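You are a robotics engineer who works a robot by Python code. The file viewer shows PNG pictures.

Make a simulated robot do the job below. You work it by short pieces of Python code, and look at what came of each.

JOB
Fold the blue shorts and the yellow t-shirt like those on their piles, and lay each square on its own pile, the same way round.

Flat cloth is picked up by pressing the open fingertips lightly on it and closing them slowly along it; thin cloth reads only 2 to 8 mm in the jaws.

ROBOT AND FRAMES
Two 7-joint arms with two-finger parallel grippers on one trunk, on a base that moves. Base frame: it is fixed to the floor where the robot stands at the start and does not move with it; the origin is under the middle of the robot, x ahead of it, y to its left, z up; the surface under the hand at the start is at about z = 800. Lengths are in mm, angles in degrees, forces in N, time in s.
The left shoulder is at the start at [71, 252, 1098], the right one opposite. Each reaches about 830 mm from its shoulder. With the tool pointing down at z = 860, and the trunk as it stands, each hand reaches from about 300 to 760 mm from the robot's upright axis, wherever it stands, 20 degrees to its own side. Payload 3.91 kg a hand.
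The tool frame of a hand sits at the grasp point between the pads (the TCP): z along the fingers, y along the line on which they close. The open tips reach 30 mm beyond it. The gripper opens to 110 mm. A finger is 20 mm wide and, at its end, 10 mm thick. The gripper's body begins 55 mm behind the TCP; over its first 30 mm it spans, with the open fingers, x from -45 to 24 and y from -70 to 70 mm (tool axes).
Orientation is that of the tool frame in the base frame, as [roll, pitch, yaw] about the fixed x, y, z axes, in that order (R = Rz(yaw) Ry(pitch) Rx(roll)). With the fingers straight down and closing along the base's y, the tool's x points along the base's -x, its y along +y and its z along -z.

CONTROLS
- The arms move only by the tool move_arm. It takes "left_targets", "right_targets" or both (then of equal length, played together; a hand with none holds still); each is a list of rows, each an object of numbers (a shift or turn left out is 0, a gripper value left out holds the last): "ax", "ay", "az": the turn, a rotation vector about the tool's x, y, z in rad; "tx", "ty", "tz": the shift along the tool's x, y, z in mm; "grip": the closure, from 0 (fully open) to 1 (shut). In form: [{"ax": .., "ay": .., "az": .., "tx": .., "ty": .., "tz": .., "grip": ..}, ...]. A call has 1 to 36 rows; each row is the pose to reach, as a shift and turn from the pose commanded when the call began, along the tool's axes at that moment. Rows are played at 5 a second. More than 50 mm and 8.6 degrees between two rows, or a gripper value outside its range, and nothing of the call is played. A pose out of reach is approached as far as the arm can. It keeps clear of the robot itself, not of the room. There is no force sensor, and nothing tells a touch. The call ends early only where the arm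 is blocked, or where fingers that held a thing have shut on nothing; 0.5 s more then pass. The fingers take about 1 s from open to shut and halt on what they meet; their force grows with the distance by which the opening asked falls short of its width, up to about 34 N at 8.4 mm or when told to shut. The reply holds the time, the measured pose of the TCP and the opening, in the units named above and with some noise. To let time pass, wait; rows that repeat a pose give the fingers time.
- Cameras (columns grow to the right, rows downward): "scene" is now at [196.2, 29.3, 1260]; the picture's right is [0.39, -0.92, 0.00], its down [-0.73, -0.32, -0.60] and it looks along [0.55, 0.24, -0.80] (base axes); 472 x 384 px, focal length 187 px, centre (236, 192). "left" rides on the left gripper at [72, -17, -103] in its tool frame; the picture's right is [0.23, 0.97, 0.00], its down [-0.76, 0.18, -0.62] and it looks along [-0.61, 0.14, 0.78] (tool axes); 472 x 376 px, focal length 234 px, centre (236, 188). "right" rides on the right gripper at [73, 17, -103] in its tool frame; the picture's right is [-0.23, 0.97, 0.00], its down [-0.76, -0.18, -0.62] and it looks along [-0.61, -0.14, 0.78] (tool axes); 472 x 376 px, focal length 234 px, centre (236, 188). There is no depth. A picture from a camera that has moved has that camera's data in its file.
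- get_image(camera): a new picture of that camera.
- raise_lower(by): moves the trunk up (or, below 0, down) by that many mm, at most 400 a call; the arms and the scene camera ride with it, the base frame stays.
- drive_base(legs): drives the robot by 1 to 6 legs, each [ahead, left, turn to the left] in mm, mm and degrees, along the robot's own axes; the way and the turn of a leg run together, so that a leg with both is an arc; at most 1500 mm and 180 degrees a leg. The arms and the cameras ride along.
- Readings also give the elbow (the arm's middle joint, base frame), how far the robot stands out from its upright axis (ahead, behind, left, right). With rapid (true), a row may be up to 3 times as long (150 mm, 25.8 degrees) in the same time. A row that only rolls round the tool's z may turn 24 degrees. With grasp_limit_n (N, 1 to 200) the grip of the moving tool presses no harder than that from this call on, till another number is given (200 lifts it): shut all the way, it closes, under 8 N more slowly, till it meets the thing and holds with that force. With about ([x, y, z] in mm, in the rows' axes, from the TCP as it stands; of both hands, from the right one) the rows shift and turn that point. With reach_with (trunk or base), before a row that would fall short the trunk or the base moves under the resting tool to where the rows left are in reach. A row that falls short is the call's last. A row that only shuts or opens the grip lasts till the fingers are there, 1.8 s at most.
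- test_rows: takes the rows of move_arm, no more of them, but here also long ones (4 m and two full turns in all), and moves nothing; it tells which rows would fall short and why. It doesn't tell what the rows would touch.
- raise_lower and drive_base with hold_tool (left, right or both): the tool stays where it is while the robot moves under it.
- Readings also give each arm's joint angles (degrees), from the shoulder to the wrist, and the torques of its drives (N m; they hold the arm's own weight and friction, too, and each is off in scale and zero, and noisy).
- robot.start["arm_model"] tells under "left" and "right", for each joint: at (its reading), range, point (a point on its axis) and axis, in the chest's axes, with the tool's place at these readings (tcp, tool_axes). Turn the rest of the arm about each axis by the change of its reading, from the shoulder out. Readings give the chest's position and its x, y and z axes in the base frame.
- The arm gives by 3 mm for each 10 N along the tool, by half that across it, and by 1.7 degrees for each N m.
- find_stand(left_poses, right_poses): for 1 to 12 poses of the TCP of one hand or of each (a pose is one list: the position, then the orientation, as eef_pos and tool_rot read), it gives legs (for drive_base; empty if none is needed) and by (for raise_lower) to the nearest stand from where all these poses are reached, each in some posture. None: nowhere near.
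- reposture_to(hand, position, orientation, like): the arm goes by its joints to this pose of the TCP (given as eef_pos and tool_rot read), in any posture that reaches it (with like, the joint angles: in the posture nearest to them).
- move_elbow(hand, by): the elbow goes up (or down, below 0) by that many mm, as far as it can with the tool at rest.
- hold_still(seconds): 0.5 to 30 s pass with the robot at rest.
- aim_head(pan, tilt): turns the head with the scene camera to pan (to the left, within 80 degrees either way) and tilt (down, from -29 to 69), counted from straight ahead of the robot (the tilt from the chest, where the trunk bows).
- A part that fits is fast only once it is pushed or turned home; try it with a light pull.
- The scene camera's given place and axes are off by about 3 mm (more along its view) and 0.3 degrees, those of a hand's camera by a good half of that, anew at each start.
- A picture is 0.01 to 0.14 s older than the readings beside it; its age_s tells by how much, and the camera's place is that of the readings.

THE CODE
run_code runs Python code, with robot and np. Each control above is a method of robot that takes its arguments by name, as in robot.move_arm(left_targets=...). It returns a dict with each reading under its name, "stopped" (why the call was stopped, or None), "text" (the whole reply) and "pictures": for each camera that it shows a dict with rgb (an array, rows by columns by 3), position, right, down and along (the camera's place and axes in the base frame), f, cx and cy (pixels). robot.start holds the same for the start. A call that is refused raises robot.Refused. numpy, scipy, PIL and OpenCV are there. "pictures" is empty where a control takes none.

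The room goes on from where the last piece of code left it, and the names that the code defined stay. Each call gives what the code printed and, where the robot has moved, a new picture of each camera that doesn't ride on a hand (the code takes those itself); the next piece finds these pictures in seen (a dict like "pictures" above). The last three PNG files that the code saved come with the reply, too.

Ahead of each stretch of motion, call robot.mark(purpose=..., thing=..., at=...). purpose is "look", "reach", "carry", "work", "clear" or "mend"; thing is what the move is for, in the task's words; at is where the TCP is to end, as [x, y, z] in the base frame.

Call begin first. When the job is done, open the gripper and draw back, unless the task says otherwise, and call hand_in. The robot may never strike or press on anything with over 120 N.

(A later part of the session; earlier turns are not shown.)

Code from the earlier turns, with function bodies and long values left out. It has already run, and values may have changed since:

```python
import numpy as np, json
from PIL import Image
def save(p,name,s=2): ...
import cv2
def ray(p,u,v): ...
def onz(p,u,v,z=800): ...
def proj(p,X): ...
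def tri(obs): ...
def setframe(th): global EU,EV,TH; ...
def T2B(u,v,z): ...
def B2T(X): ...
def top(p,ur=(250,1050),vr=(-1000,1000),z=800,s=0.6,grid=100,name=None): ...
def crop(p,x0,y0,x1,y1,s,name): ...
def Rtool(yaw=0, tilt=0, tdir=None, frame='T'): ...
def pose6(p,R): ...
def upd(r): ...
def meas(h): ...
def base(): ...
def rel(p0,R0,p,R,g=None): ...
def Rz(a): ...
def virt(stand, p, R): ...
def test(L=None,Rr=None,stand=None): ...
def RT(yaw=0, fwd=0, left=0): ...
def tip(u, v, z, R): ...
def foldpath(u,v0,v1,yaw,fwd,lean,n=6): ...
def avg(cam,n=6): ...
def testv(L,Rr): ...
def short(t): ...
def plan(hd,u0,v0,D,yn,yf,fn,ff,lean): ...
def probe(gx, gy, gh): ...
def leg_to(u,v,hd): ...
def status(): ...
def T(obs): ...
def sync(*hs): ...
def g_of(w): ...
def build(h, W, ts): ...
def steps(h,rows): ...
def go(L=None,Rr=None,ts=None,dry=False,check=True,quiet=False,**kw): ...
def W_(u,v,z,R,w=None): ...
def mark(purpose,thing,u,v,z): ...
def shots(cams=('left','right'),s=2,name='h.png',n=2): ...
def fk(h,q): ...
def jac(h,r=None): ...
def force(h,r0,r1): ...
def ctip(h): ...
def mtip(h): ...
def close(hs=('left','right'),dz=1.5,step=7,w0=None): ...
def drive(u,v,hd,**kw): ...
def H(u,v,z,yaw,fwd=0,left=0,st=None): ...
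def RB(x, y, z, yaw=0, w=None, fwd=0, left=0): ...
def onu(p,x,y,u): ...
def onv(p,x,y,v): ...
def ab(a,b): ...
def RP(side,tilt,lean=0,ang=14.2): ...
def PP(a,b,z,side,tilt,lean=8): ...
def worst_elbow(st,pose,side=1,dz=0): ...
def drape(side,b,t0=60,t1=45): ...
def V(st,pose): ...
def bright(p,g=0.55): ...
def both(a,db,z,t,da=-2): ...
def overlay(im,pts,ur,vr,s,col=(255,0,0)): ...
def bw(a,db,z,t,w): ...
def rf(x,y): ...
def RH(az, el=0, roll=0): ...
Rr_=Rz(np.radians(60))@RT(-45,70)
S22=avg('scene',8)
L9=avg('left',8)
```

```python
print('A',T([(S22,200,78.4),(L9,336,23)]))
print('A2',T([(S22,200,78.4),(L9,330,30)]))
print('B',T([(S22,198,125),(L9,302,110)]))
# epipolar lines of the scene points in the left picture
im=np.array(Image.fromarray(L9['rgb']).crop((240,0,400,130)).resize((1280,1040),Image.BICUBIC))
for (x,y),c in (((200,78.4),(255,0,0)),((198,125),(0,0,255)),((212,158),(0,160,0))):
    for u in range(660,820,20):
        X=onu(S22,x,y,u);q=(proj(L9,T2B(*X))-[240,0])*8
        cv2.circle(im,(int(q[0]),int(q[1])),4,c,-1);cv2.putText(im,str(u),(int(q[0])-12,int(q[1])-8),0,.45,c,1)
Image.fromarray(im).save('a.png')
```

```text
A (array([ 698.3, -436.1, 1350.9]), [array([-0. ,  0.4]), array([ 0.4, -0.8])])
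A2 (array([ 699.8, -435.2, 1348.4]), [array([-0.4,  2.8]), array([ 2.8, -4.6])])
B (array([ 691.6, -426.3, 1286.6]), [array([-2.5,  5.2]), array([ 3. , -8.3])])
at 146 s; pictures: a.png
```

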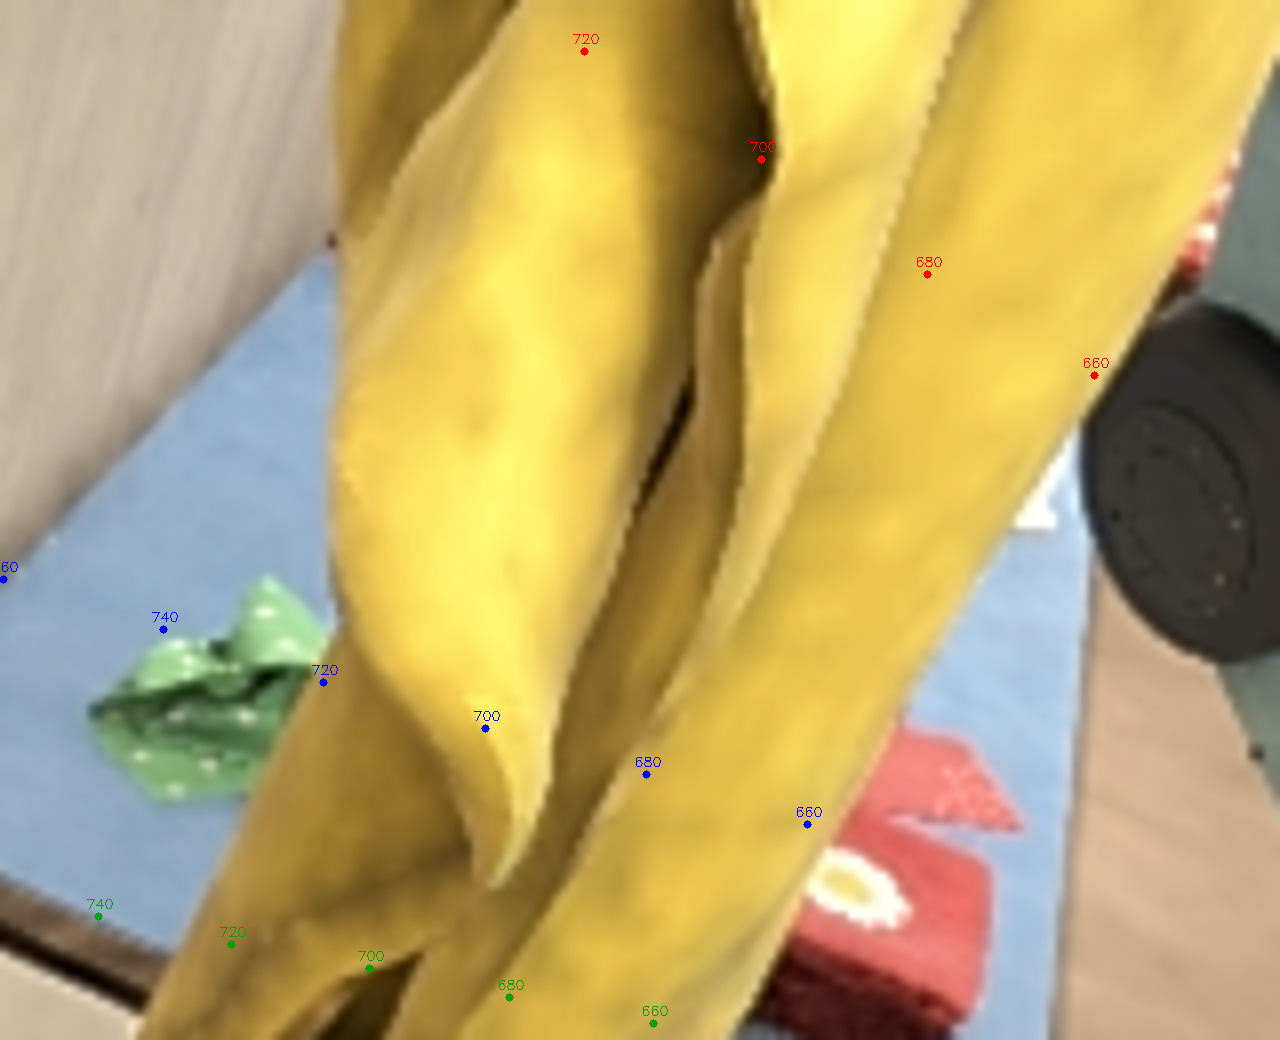

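```python
mark('reach','yellow t-shirt',697,-425,1350)
RA=RH(-82,5,180)
go([W_(692,-400,1343,RA,40)],None,[6])
S23=avg('scene',6);L10=avg('left',6)
crop(S23,130,0,295,200,5,'a.png')
crop(L10,130,0,370,240,4,'b.png')
```

```text
rows 6
t 148.0 stopped None base [ 188.9 -485.3] -0.1 trunk [-361.0, 153.0]
left tip [ 690.8 -400.2 1343.7] z-axis [ 0.14 -0.99 -0.09] y-axis [-0.99 -0.14  0.  ] w 40.0 q [126.8, 43.8, -49.8, 94.3, -47.9, 53.8, -21.8] elbow [ 517.  -18. 1145.]
right tip [ 699.9 -490.4 1410.5] z-axis [ 0.47  0.81 -0.34] y-axis [-0.49  0.56  0.66] w 6.2 q [145.1, 24.5, -50.4, 83.0, -82.1, 71.2, -121.8] elbow [ 535. -853. 1246.]
at 148 s; pictures: scene, a.png, b.png
```

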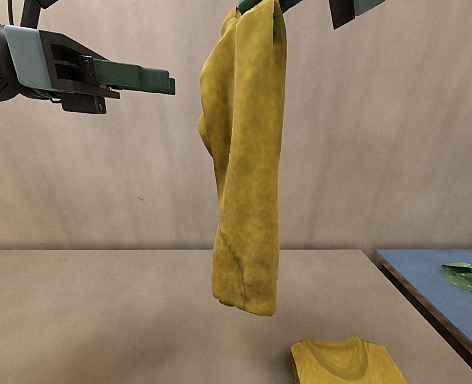

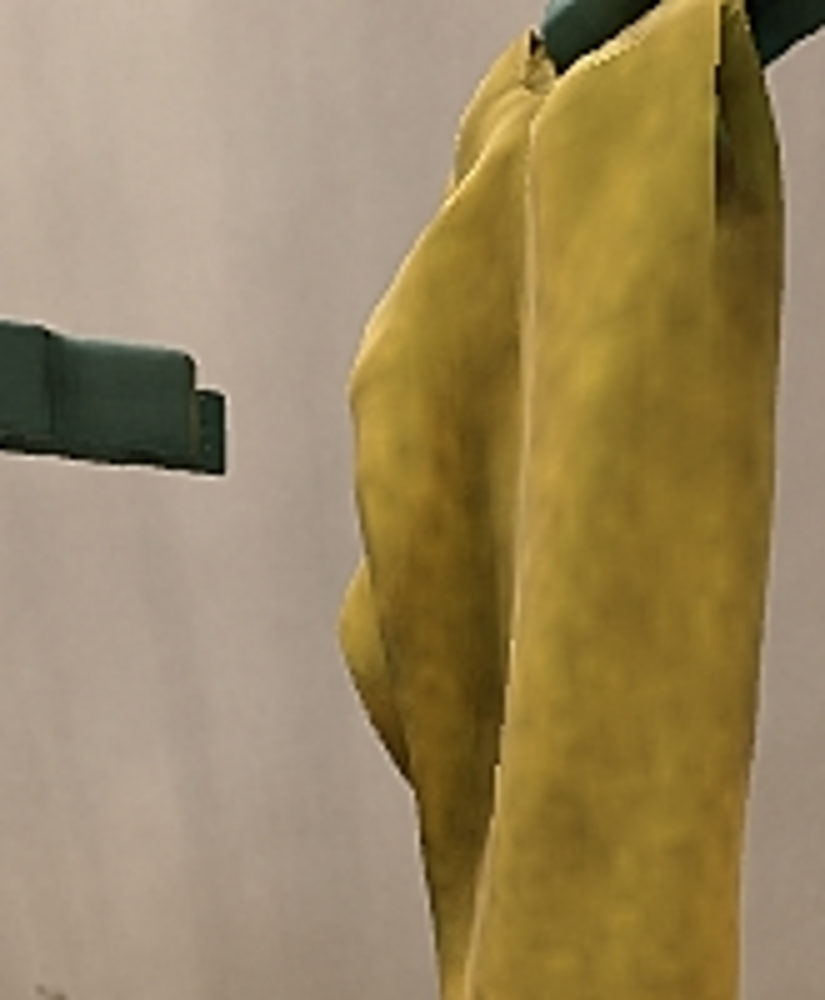

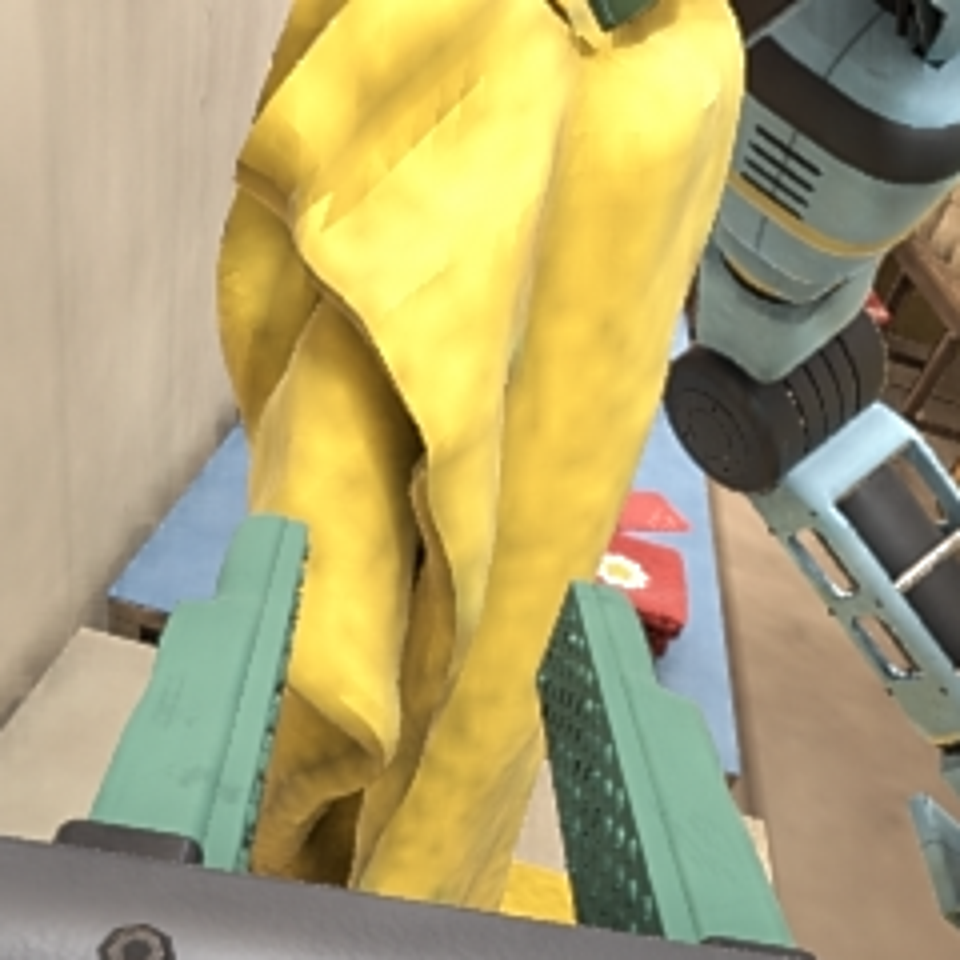

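```python
X,e=T([(S23,200.2,78.4),(L10,236.3,111.3),(L9,336,23)]);print(X,e)
go([W_(X[0]+1,X[1]-24,X[2]-4,RA,38)],None,[5])
a=avg('left',2)
go([W_(X[0]+1,X[1]-24,X[2]-4,RA,0),W_(X[0]+1,X[1]-24,X[2]-4,RA,0)],None,[1,2],grasp_limit_n=25)
b=avg('left',2)
Image.fromarray(np.hstack([a['rgb'],b['rgb']])).resize((1510,602),Image.LANCZOS).save('b.png')
```

```text
[ 698.8 -436.3 1351. ] [array([-0. ,  0.4]), array([0.5, 0.5]), array([ 0.1, -1.2])]
rows 5
t 149.7 stopped None base [ 188.9 -485.3] -0.1 trunk [-361.0, 153.0]
left tip [ 699.  -460.7 1347.1] z-axis [ 0.14 -0.99 -0.09] y-axis [-0.99 -0.14  0.  ] w 40.0 q [129.9, 36.7, -54.8, 92.2, -51.7, 48.7, -19.4] elbow [ 538.  -53. 1163.]
right tip [ 700.1 -490.5 1410.5] z-axis [ 0.47  0.81 -0.34] y-axis [-0.49  0.56  0.66] w 6.2 q [144.9, 24.6, -50.4, 83.3, -82.1, 71.1, -121.7] elbow [ 535. -853. 1246.]
rows 2
t 151.7 stopped None base [ 188.9 -485.3] -0.1 trunk [-361.0, 153.0]
left tip [ 699.3 -460.8 1347. ] z-axis [ 0.14 -0.99 -0.09] y-axis [-0.99 -0.14  0.  ] w 3.9 q [129.9, 36.7, -54.8, 92.2, -51.7, 48.7, -19.5] elbow [ 538.  -53. 1163.]
right tip [ 700.  -490.5 1410.5] z-axis [ 0.47  0.81 -0.34] y-axis [-0.49  0.56  0.66] w 6.2 q [144.9, 24.6, -50.4, 83.3, -82.1, 71.1, -121.7] elbow [ 535. -853. 1246.]
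at 152 s; pictures: scene, b.png
```

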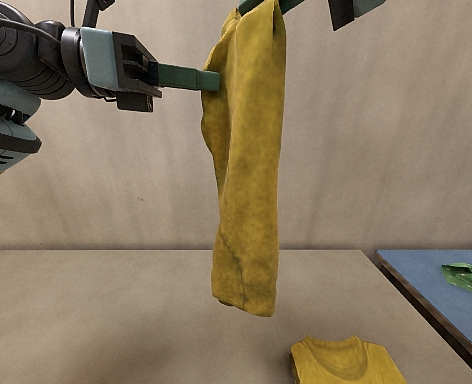

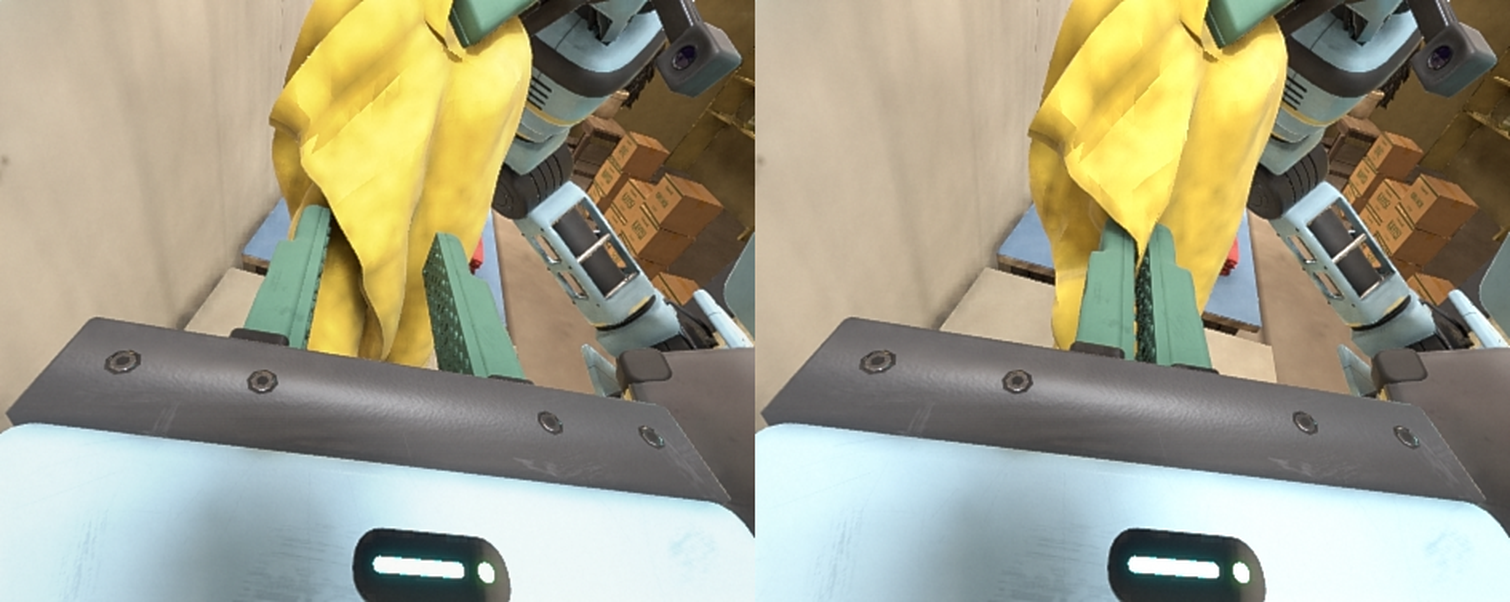

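```python
mark('reach','yellow t-shirt',700,-620,1230)
pL=ctip('left')
Lw=[W_(*pL,RA),W_(pL[0],pL[1]+5,pL[2]+5,RA),W_(705,-430,1400,RH(-70,8,180)),W_(720,-420,1480,RH(-55,10,180))]
Rw=[W_(700,-490,1410,Rr_,60),W_(675,-540,1430,Rr_,70),W_(665,-600,1390,Rz(np.radians(60))@RT(-85,70),70),W_(690,-600,1260,RH(65,15,180),70)]
go(Lw,Rw,[2,5,11,20])
r=upd(robot.hold_still(seconds=1.5))
S24,R11=shots(('scene','right'),s=1.7,n=2)
```

```text
rows 25
t 158.2 stopped None base [ 188.8 -485.3] -0.1 trunk [-361.0, 153.0]
left tip [ 718.9 -420.2 1480.5] z-axis [ 0.57 -0.81 -0.17] y-axis [-0.82 -0.58  0.  ] w 3.9 q [156.4, 32.9, -63.9, 77.7, -72.5, 58.2, 9.4] elbow [ 492.  -73. 1282.]
right tip [ 689.7 -600.  1260.5] z-axis [ 0.41  0.88 -0.26] y-axis [ 0.91 -0.42 -0.  ] w 70.2 q [126.0, 56.7, -55.8, 112.0, -66.4, 49.3, -2.5] elbow [ 460. -999. 1135.]
at 160 s; pictures: scene, h.png
```

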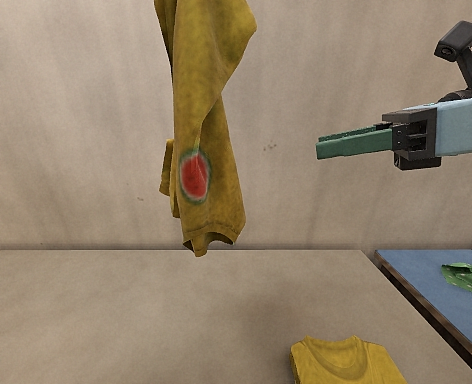

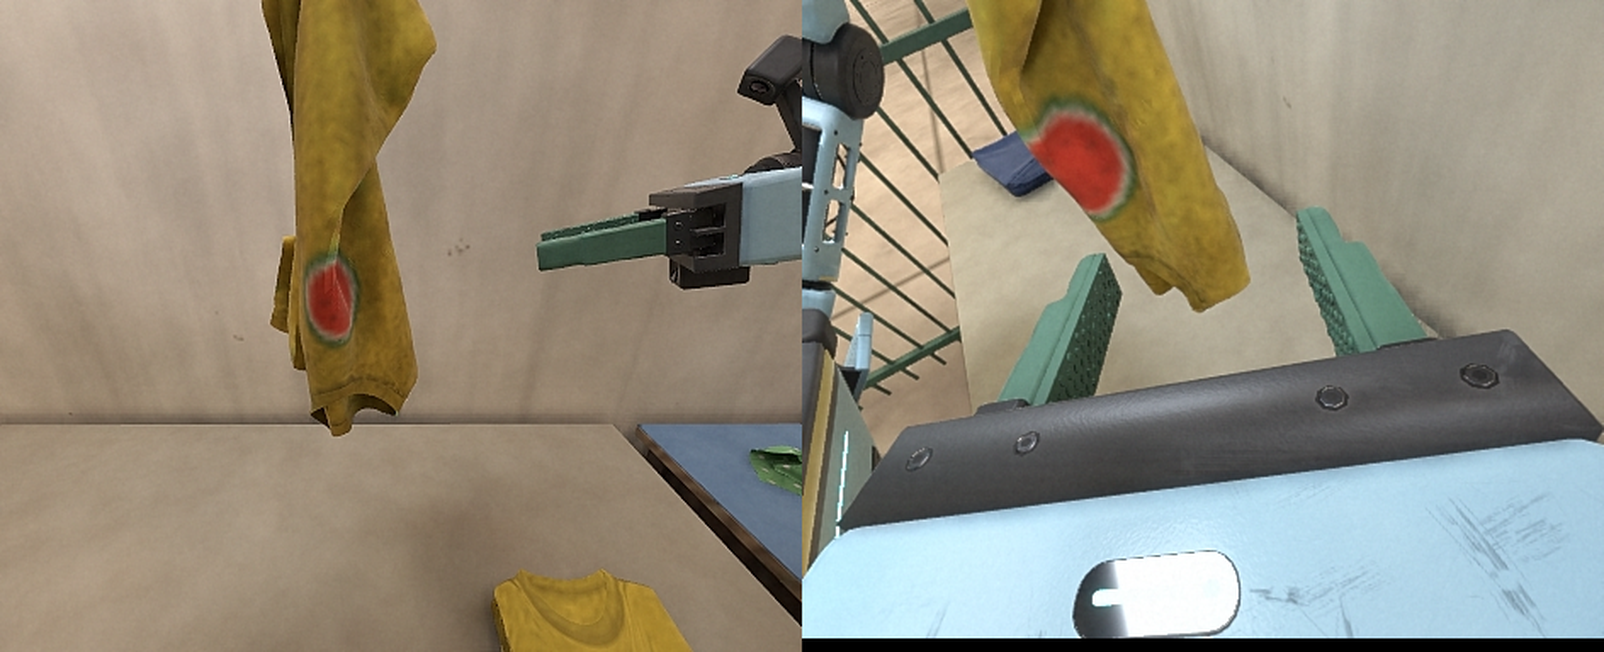

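```python
mark('look','yellow t-shirt',720,-390,1330)
go([W_(735,-420,1320,RH(-55,15,180))],None,[7])
r=upd(robot.hold_still(seconds=1.0))
S25=avg('scene',6);R12=avg('right',6);L11=avg('left',4)
crop(S25,130,70,290,340,4,'a.png')
Image.fromarray(np.hstack([L11['rgb'],R12['rgb']])).resize((1888,752),Image.LANCZOS).save('b.png')
```

```text
rows 7
t 161.8 stopped None base [ 188.9 -485.3] -0.1 trunk [-361.0, 153.0]
left tip [ 734.7 -420.3 1319.8] z-axis [ 0.56 -0.79 -0.26] y-axis [-0.82 -0.57 -0.  ] w 3.9 q [143.3, 44.9, -69.5, 102.6, -80.6, 47.6, 16.0] elbow [ 494.  -16. 1209.]
right tip [ 689.7 -600.1 1260.4] z-axis [ 0.41  0.88 -0.26] y-axis [ 0.91 -0.42  0.  ] w 70.2 q [125.9, 56.7, -55.9, 112.1, -66.4, 49.2, -2.6] elbow [ 460. -999. 1136.]
at 163 s; pictures: scene, a.png, b.png
```

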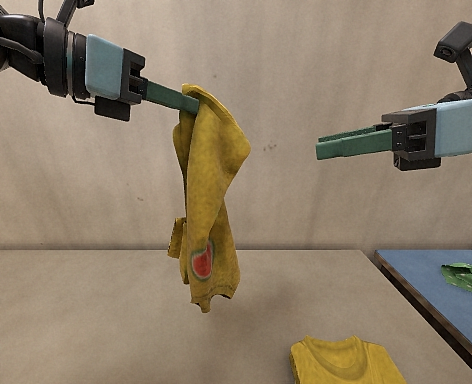

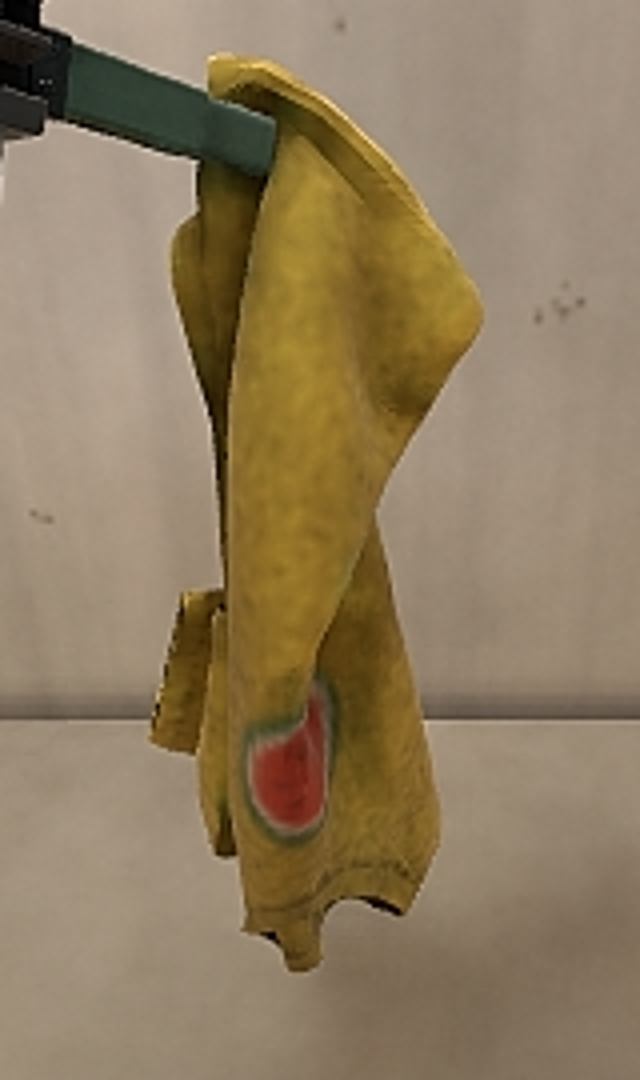

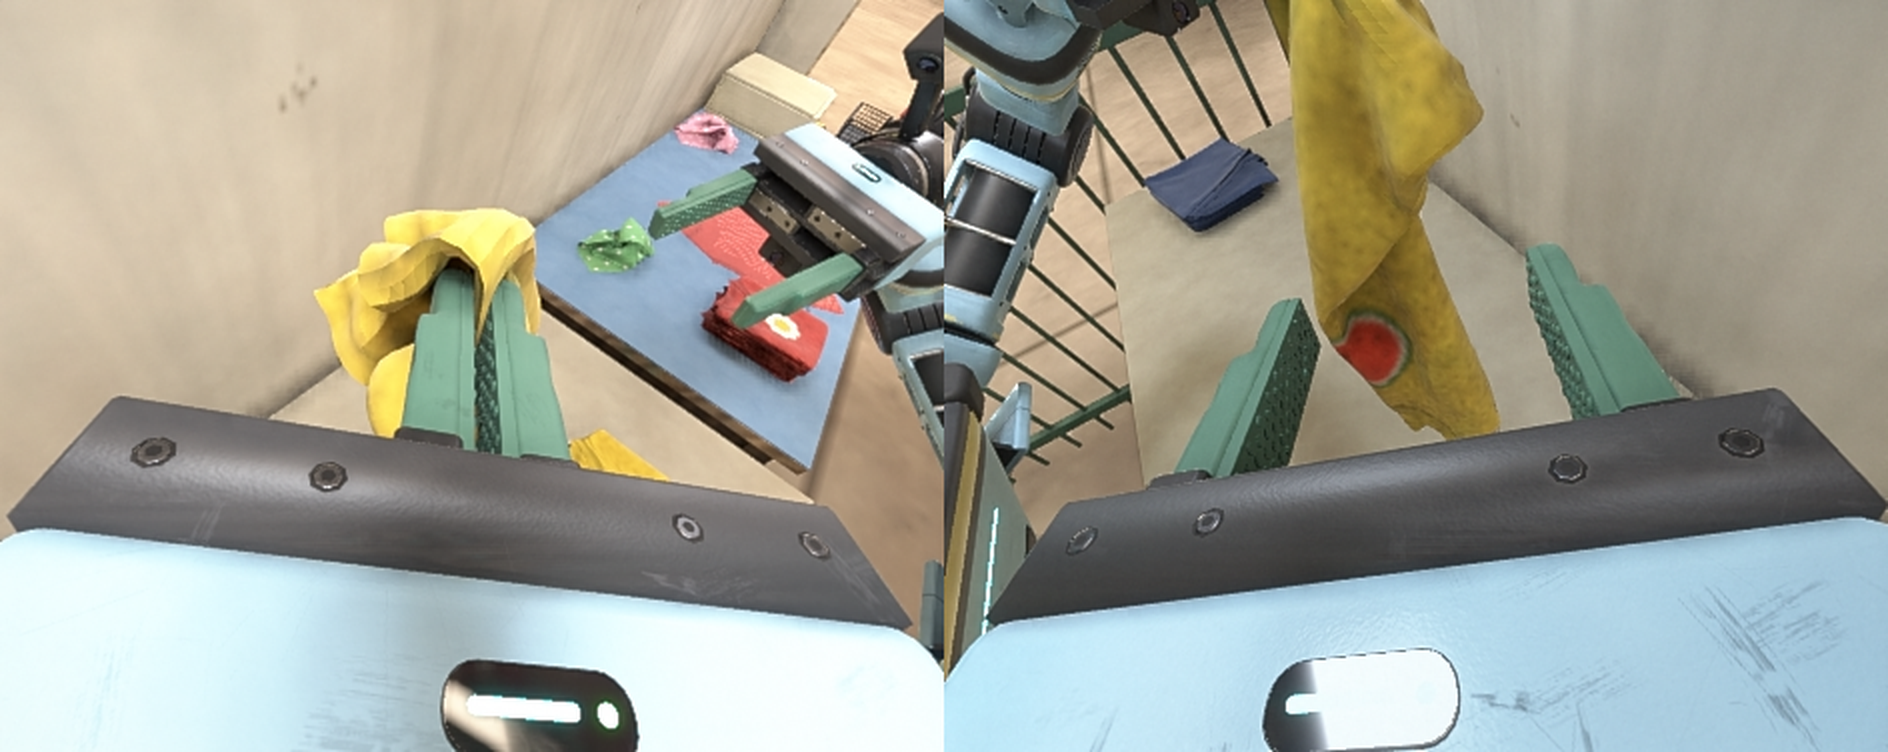

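```python
N2=(110,-120,0)
Lw=[W_(700,-400,1320,Rz(np.radians(-35))@RT(200,58)),W_(620,-380,1310,RT(240,45))]
Rw=[W_(660,-700,1160,Rz(np.radians(45))@RT(-110,45),70),W_(640,-800,1040,RT(-40,0),60)]
go(Lw,Rw,[7,15],dry=True)
L=[Lw[0][:2]+(None,),Lw[1][:2]+(None,)]+[H(540,-20,1310,240,45,st=N2),H(520,-20,1230,240,45,st=N2),H(650,-20,1080,240,40,st=N2),H(800,-20,920,240,35,st=N2),H(880,-20,850,240,35,st=N2)]
print(testv(L,None))
```

```text
rows 18 TEST: left hand would fall short: row 13, 14, 15, 16, 17, 18 (row 13: the arm would meet the robot's body; short by 3.0 mm and 3.0 degrees; the last pose is in reach with the trunk moved by 100.0 mm; with reach_with the robot looks for a place from which the rows are in reach)
left hand would fall short: row 2, 3, 4, 5 (row 2: the arm would meet the robot's body; short by 51.0 mm and 43.0 degrees; another posture of the arm reaches the last pose; with reach_with the robot looks for a place from which the rows are in reach)
at 163 s; pictures: scene
```

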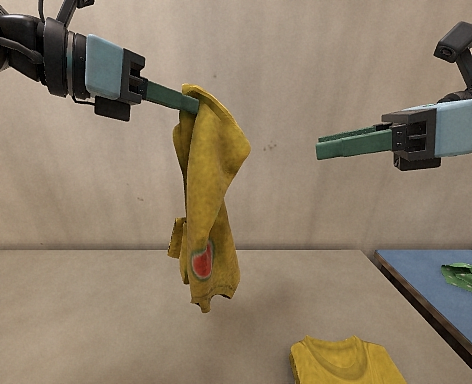

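```python
def RZ(az,yaw,tilt): return Rz(np.radians(az))@RT(yaw,tilt)
N2=(40,-200,0)
Lw=[W_(720,-340,1320,RZ(-42,225,60)),W_(700,-290,1310,RZ(-30,270,50))]
go(Lw,Rw,[7,15],dry=True)
def HZ(u,v,z,az,yaw,tilt,st): return tip(u,v,z,RZ(az,yaw,tilt))+(st,)
L=[Lw[0][:2]+(None,),Lw[1][:2]+(None,)]+[HZ(550,-5,1310,-30,270,50,N2),HZ(500,-5,1240,-30,270,50,N2),HZ(650,-20,1080,-20,270,45,N2),HZ(790,-40,920,-10,270,45,N2),HZ(860,-50,850,-5,270,45,N2)]
print(testv(L,None))
```

```text
rows 18 TEST: every row is in reach
every row is in reach
at 163 s; pictures: scene
```

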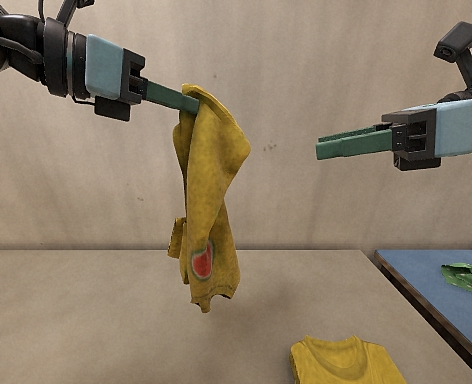

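```python
mark('carry','yellow t-shirt',550,-5,1330)
go(Lw,Rw,[7,15])
drive(*N2)
r=upd(robot.aim_head(pan=15,tilt=30))
S26=avg('scene',3);L12=avg('left',2)
save(S26,'a.png');
```

```text
rows 18
t 167.0 stopped None base [ 188.9 -485.3] -0.1 trunk [-361.0, 153.0]
left tip [ 699.2 -290.  1309.9] z-axis [ 0.67 -0.38 -0.64] y-axis [ 0.56 -0.32  0.77] w 3.7 q [153.9, 48.2, -66.6, 99.7, -81.6, 88.2, 120.7] elbow [ 4.590e+02 -1.000e+00  1.241e+03]
right tip [ 639.1 -799.6 1039.9] z-axis [-0. -0. -1.] y-axis [ 0.64  0.77 -0.  ] w 61.2 q [133.0, 60.3, -76.9, 109.8, -74.9, 110.5, -87.3] elbow [  444. -1010.  1145.]
t 170.5 stopped None base [  45.5 -204.8] -0.7 trunk [-360.0, 154.0]
left tip [ 553.5  -15.4 1310.7] z-axis [ 0.66 -0.38 -0.64] y-axis [ 0.55 -0.32  0.77] w 3.7 q [153.9, 48.2, -66.5, 99.7, -81.6, 88.2, 120.6] elbow [ 315.  275. 1241.]
right tip [ 491.6 -524.9 1040.3] z-axis [ 0.  0. -1.] y-axis [0.65 0.76 0.  ] w 61.2 q [133.0, 60.3, -76.8, 109.8, -74.9, 110.4, -87.3] elbow [ 295. -733. 1145.]
at 172 s; pictures: scene, a.png
```

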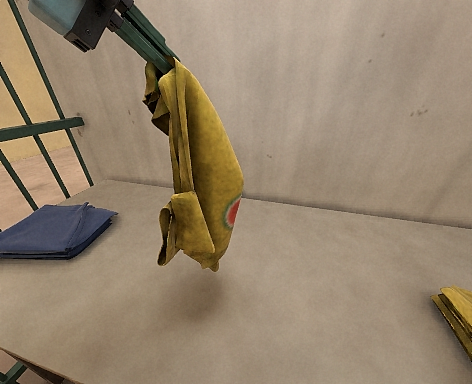

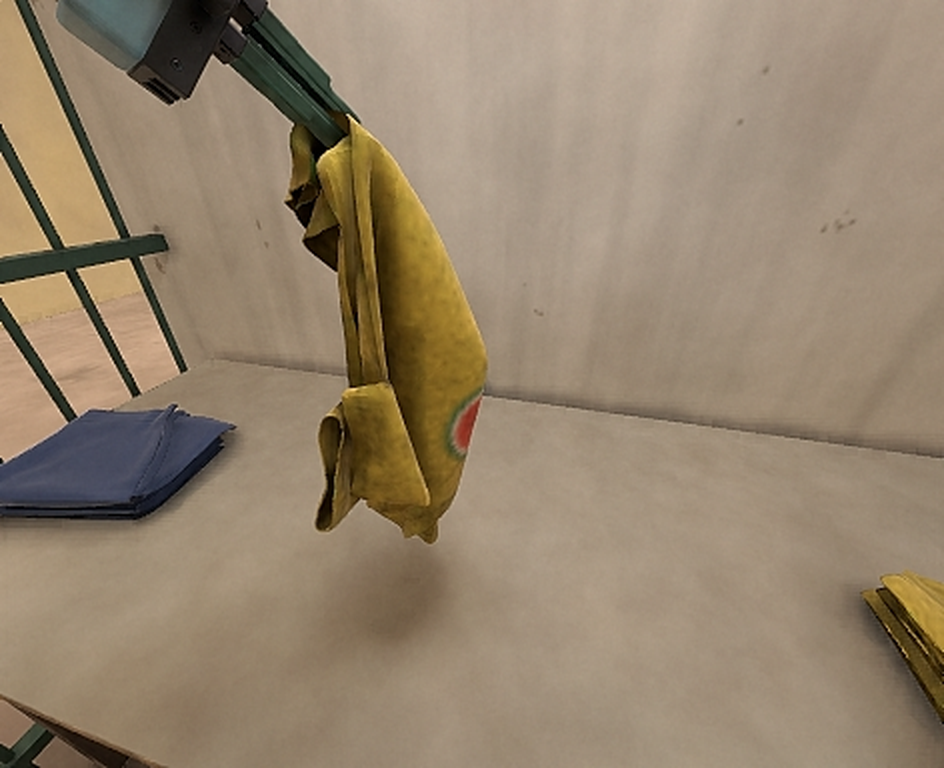

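```python
S26=avg('scene',8);L12=avg('left',6)
crop(bright(S26,.8),115,35,255,280,5,'a.png');crop(L12,100,0,400,240,4,'b.png')
```

```text
at 172 s; pictures: a.png, b.png
```

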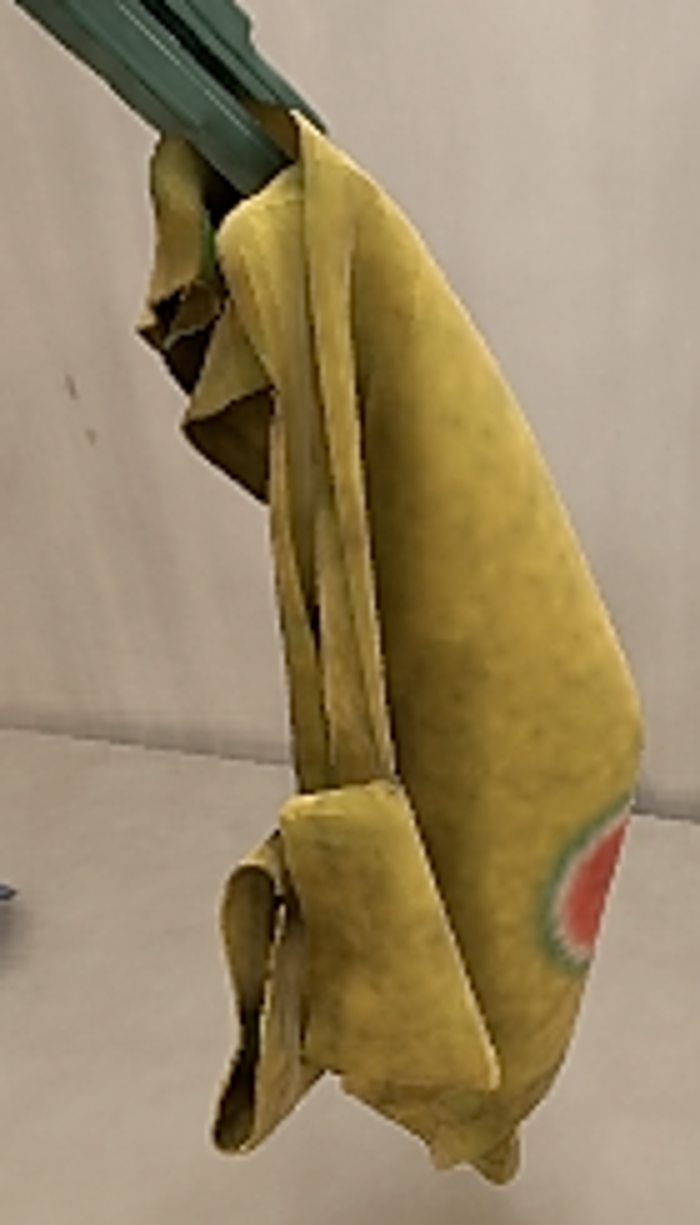

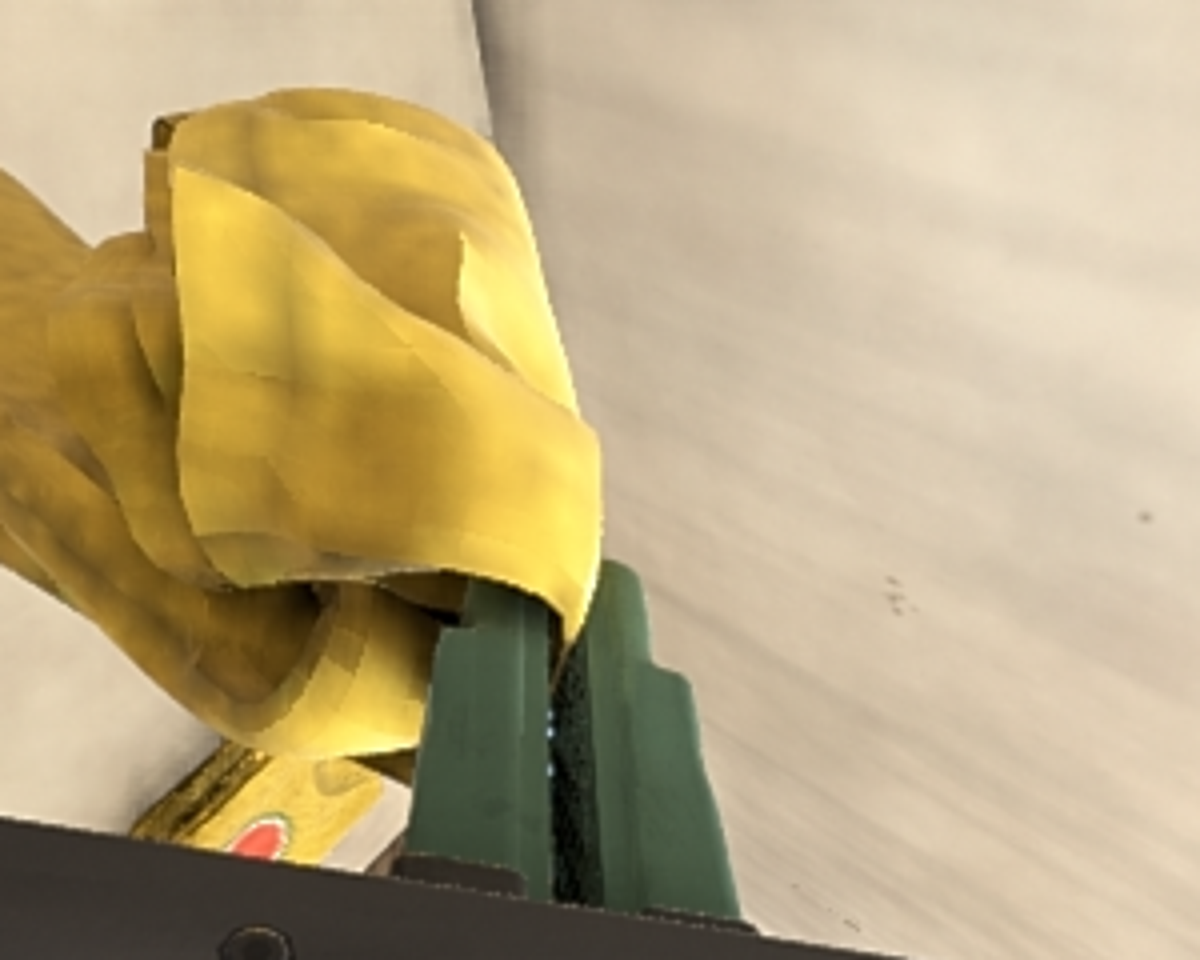

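```python
mark('carry','yellow t-shirt',860,-110,870)
Lw=[W_(525,15,1275,RZ(-25,270,50)),W_(585,-5,1195,RZ(-18,270,48)),W_(705,-50,1045,RZ(-12,270,45)),W_(810,-90,920,RZ(-10,270,45)),W_(865,-110,850,RZ(-10,270,45))]
go(Lw,[W_(491,-525,1040,RT(-40,0))]*4+[W_(500,-480,1000,RT(-50,0))],[3,7,13,18,22])
r=upd(robot.aim_head(pan=10,tilt=50))
S27=avg('scene',6);crop(S27,100,60,380,330,4,'a.png')
```

```text
rows 22
t 176.9 stopped None base [  45.5 -204.6] -0.7 trunk [-360.0, 154.0]
left tip [ 865.3 -109.4  849.8] z-axis [ 0.69 -0.12 -0.71] y-axis [ 0.7  -0.12  0.7 ] w 3.7 q [111.6, 9.7, -90.4, 44.4, -120.4, 44.1, 127.8] elbow [ 448.   70. 1047.]
right tip [ 500.1 -480.2  999.3] z-axis [-0.  0. -1.] y-axis [0.77 0.64 0.  ] w 61.2 q [132.9, 55.8, -84.1, 112.3, -76.7, 102.4, -72.1] elbow [ 317. -717. 1146.]
at 178 s; pictures: scene, a.png
```

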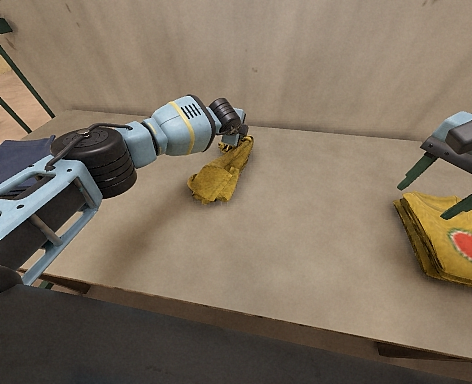

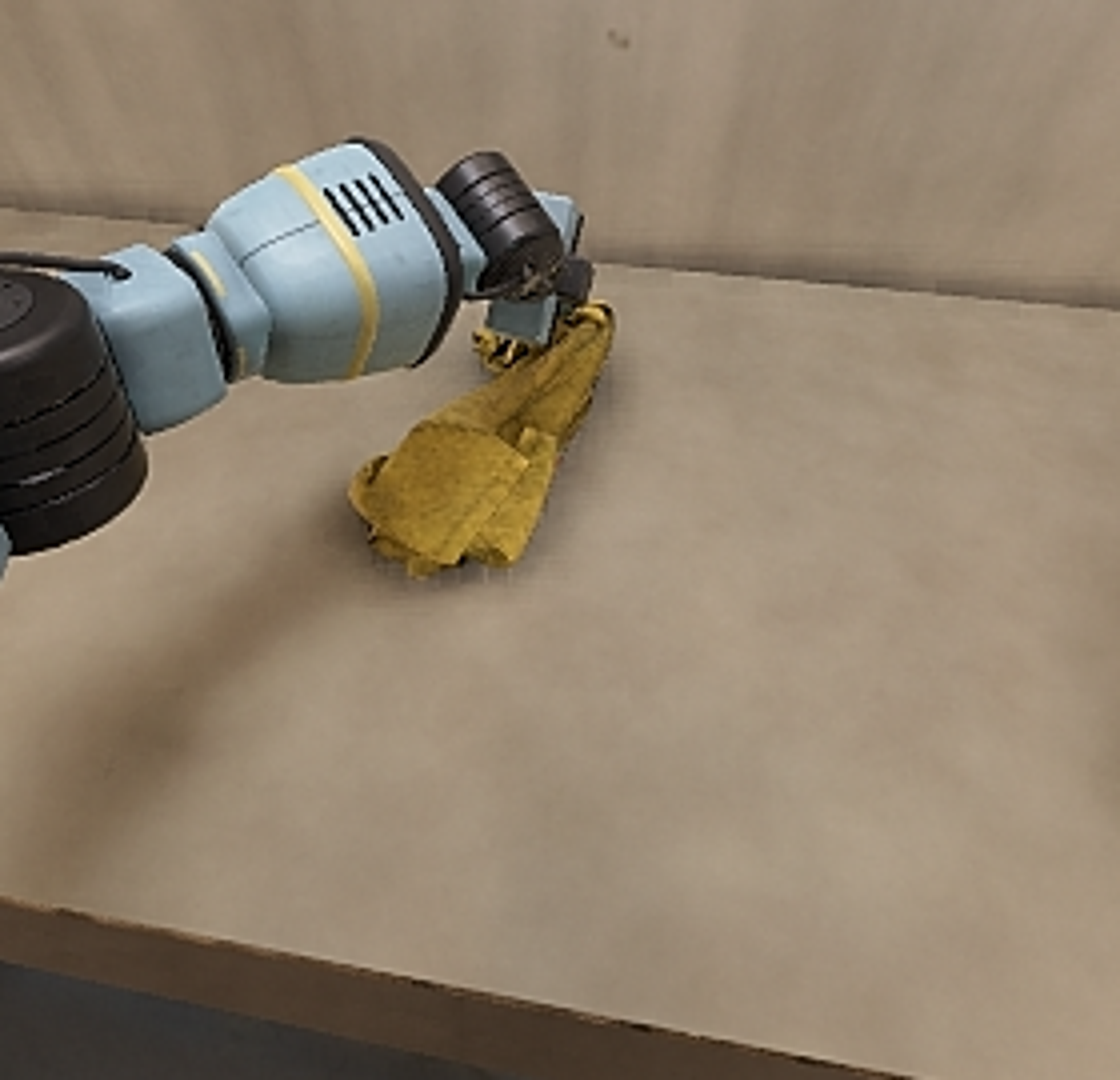

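```python
mark('clear','yellow t-shirt',620,120,980)
Lw=[W_(865,-110,850,RZ(-10,270,45),40),W_(830,-103,895,RZ(-10,270,45),40),W_(740,-20,960,RZ(-5,200,25),45),W_(640,110,950,RT(90,0),50)]
Rw=[W_(500,-480,1000,RT(-50,0))]*2+[W_(540,-380,980,RT(-50,0)),W_(600,-230,950,RT(-50,0),50)]
go(Lw,Rw,[2,5,14,26])
S28=avg('scene',8);L13=avg('left',4);R13=avg('right',4)
crop(S28,160,110,290,230,8,'a.png')
Image.fromarray(np.hstack([L13['rgb'],R13['rgb']])).resize((1888,752),Image.LANCZOS).save('b.png')
top(S28,(450,1000),(-300,200),825,1.8,50,name='c.png');
```

```text
rows 28
t 184.9 stopped None base [  45.5 -204.6] -0.7 trunk [-360.0, 154.0]
left tip [640.3 110.1 949.7] z-axis [ 0. -0. -1.] y-axis [-1. -0. -0.] w 49.5 q [131.0, 45.3, -95.0, 79.4, -82.8, 94.1, -55.3] elbow [ 371.  260. 1143.]
right tip [ 599.8 -230.4  949.5] z-axis [-0. -0. -1.] y-axis [ 0.76  0.64 -0.01] w 49.2 q [127.6, 10.7, -88.5, 75.5, -83.5, 95.0, -65.5] elbow [ 442. -493. 1141.]
at 185 s; pictures: scene, a.png, b.png, c.png
```

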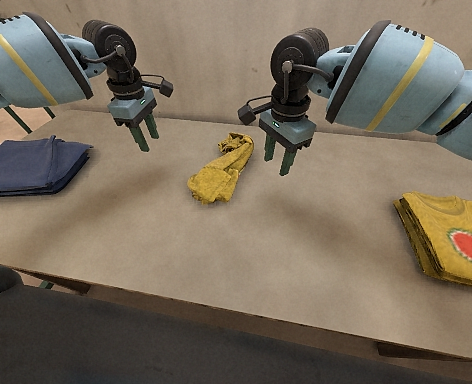

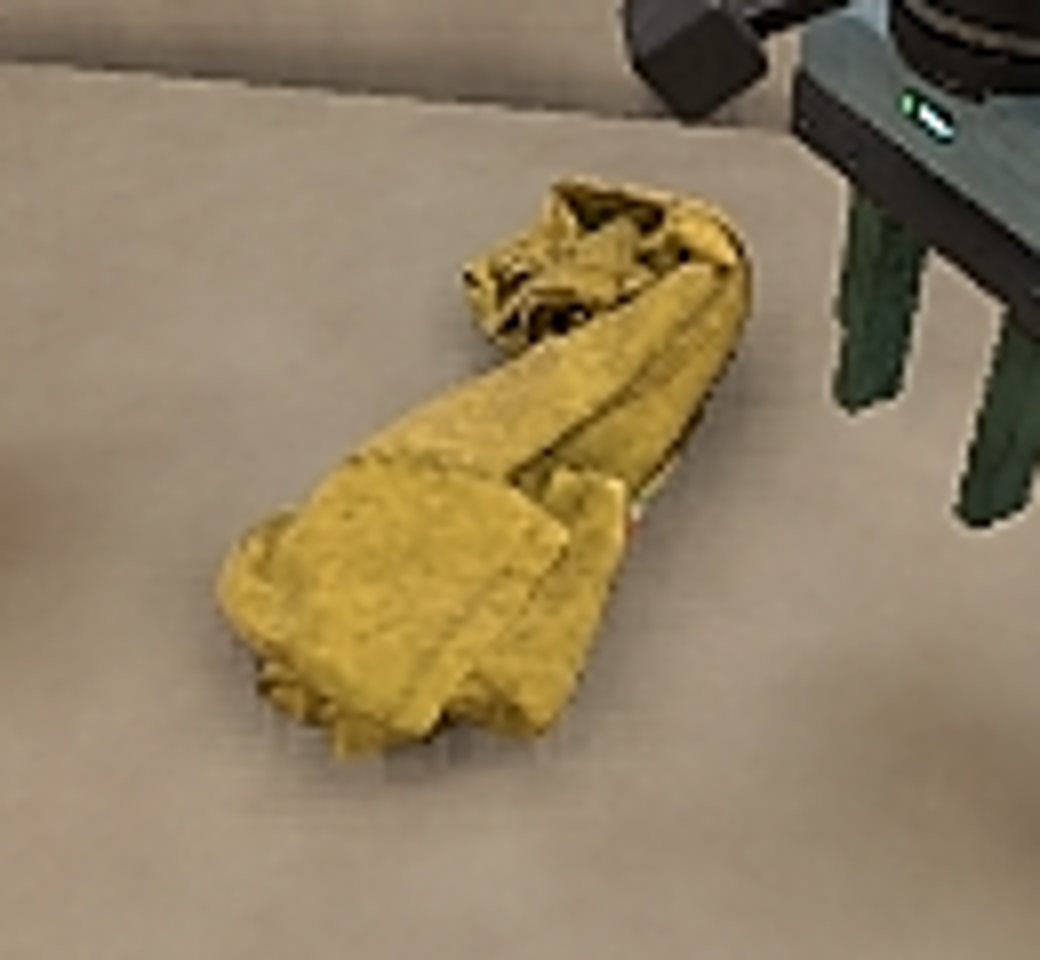

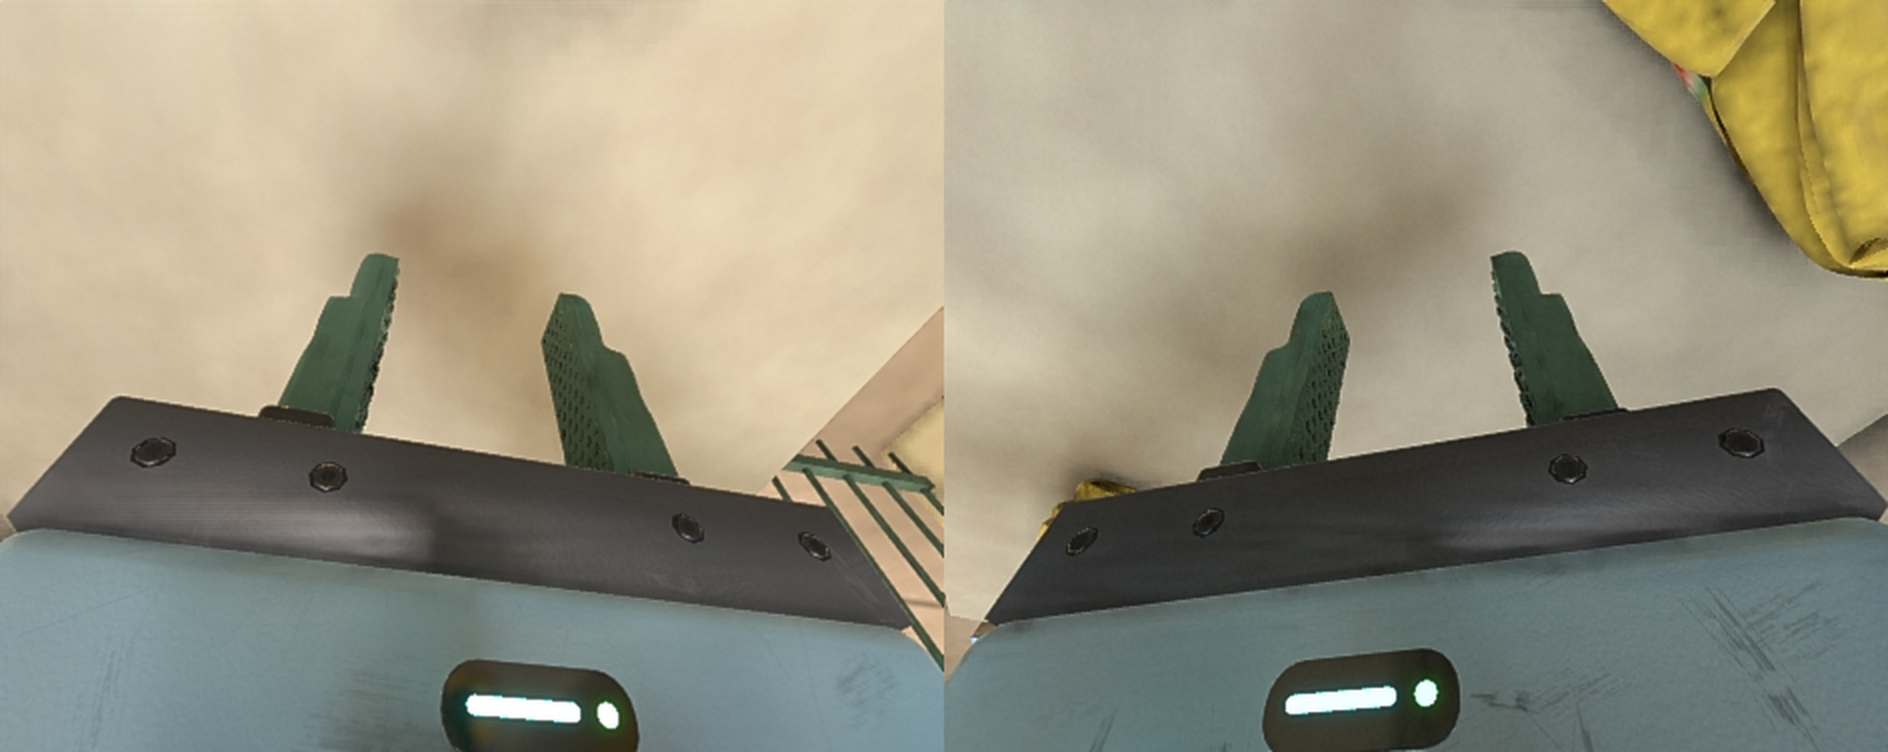

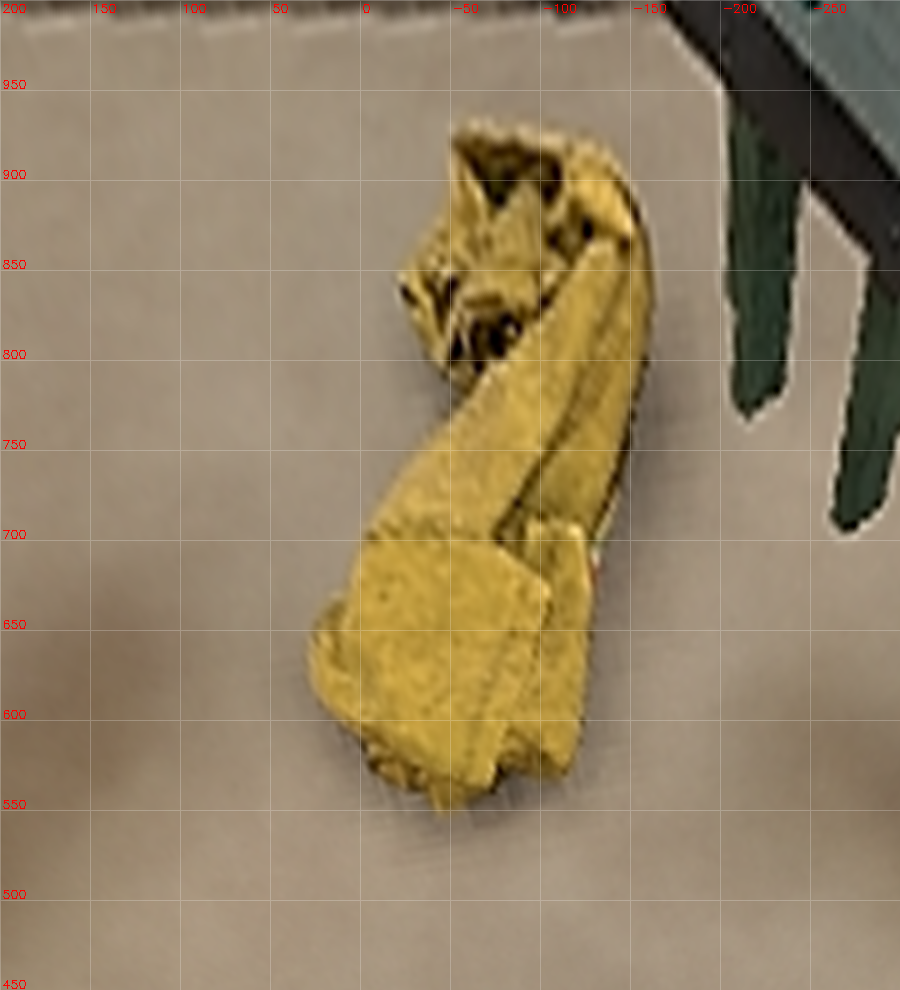

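```python
mark('reach','yellow t-shirt',580,-50,925)
go([W_(585,-45,895,RT(62,0),46)],[W_(580,-300,940,RT(-70,0),50)],[8])
L14=avg('left',6);S29=avg('scene',6)
im=Image.fromarray(L14['rgb'][:250][::-1,::-1]);im.resize((im.width*3,im.height*3),Image.LANCZOS).save('a.png')
a=top(L14,(520,740),(-160,60),830,3.4,20);b=top(S28,(520,740),(-160,60),830,3.4,20)
Image.fromarray(np.hstack([a,b])).save('b.png')
```

```text
rows 8
t 187.1 stopped None base [  45.5 -204.6] -0.7 trunk [-360.0, 154.0]
left tip [585.3 -44.9 894.4] z-axis [ 0. -0. -1.] y-axis [-0.88  0.47 -0.  ] w 46.5 q [126.1, 34.6, -95.2, 95.2, -85.2, 87.9, -57.3] elbow [ 409.  208. 1124.]
right tip [ 580.2 -299.6  939.5] z-axis [ 0.  0. -1.] y-axis [0.94 0.35 0.  ] w 49.2 q [127.1, 23.7, -88.9, 89.6, -83.6, 94.0, -44.6] elbow [ 427. -567. 1135.]
at 187 s; pictures: scene, a.png, b.png
```

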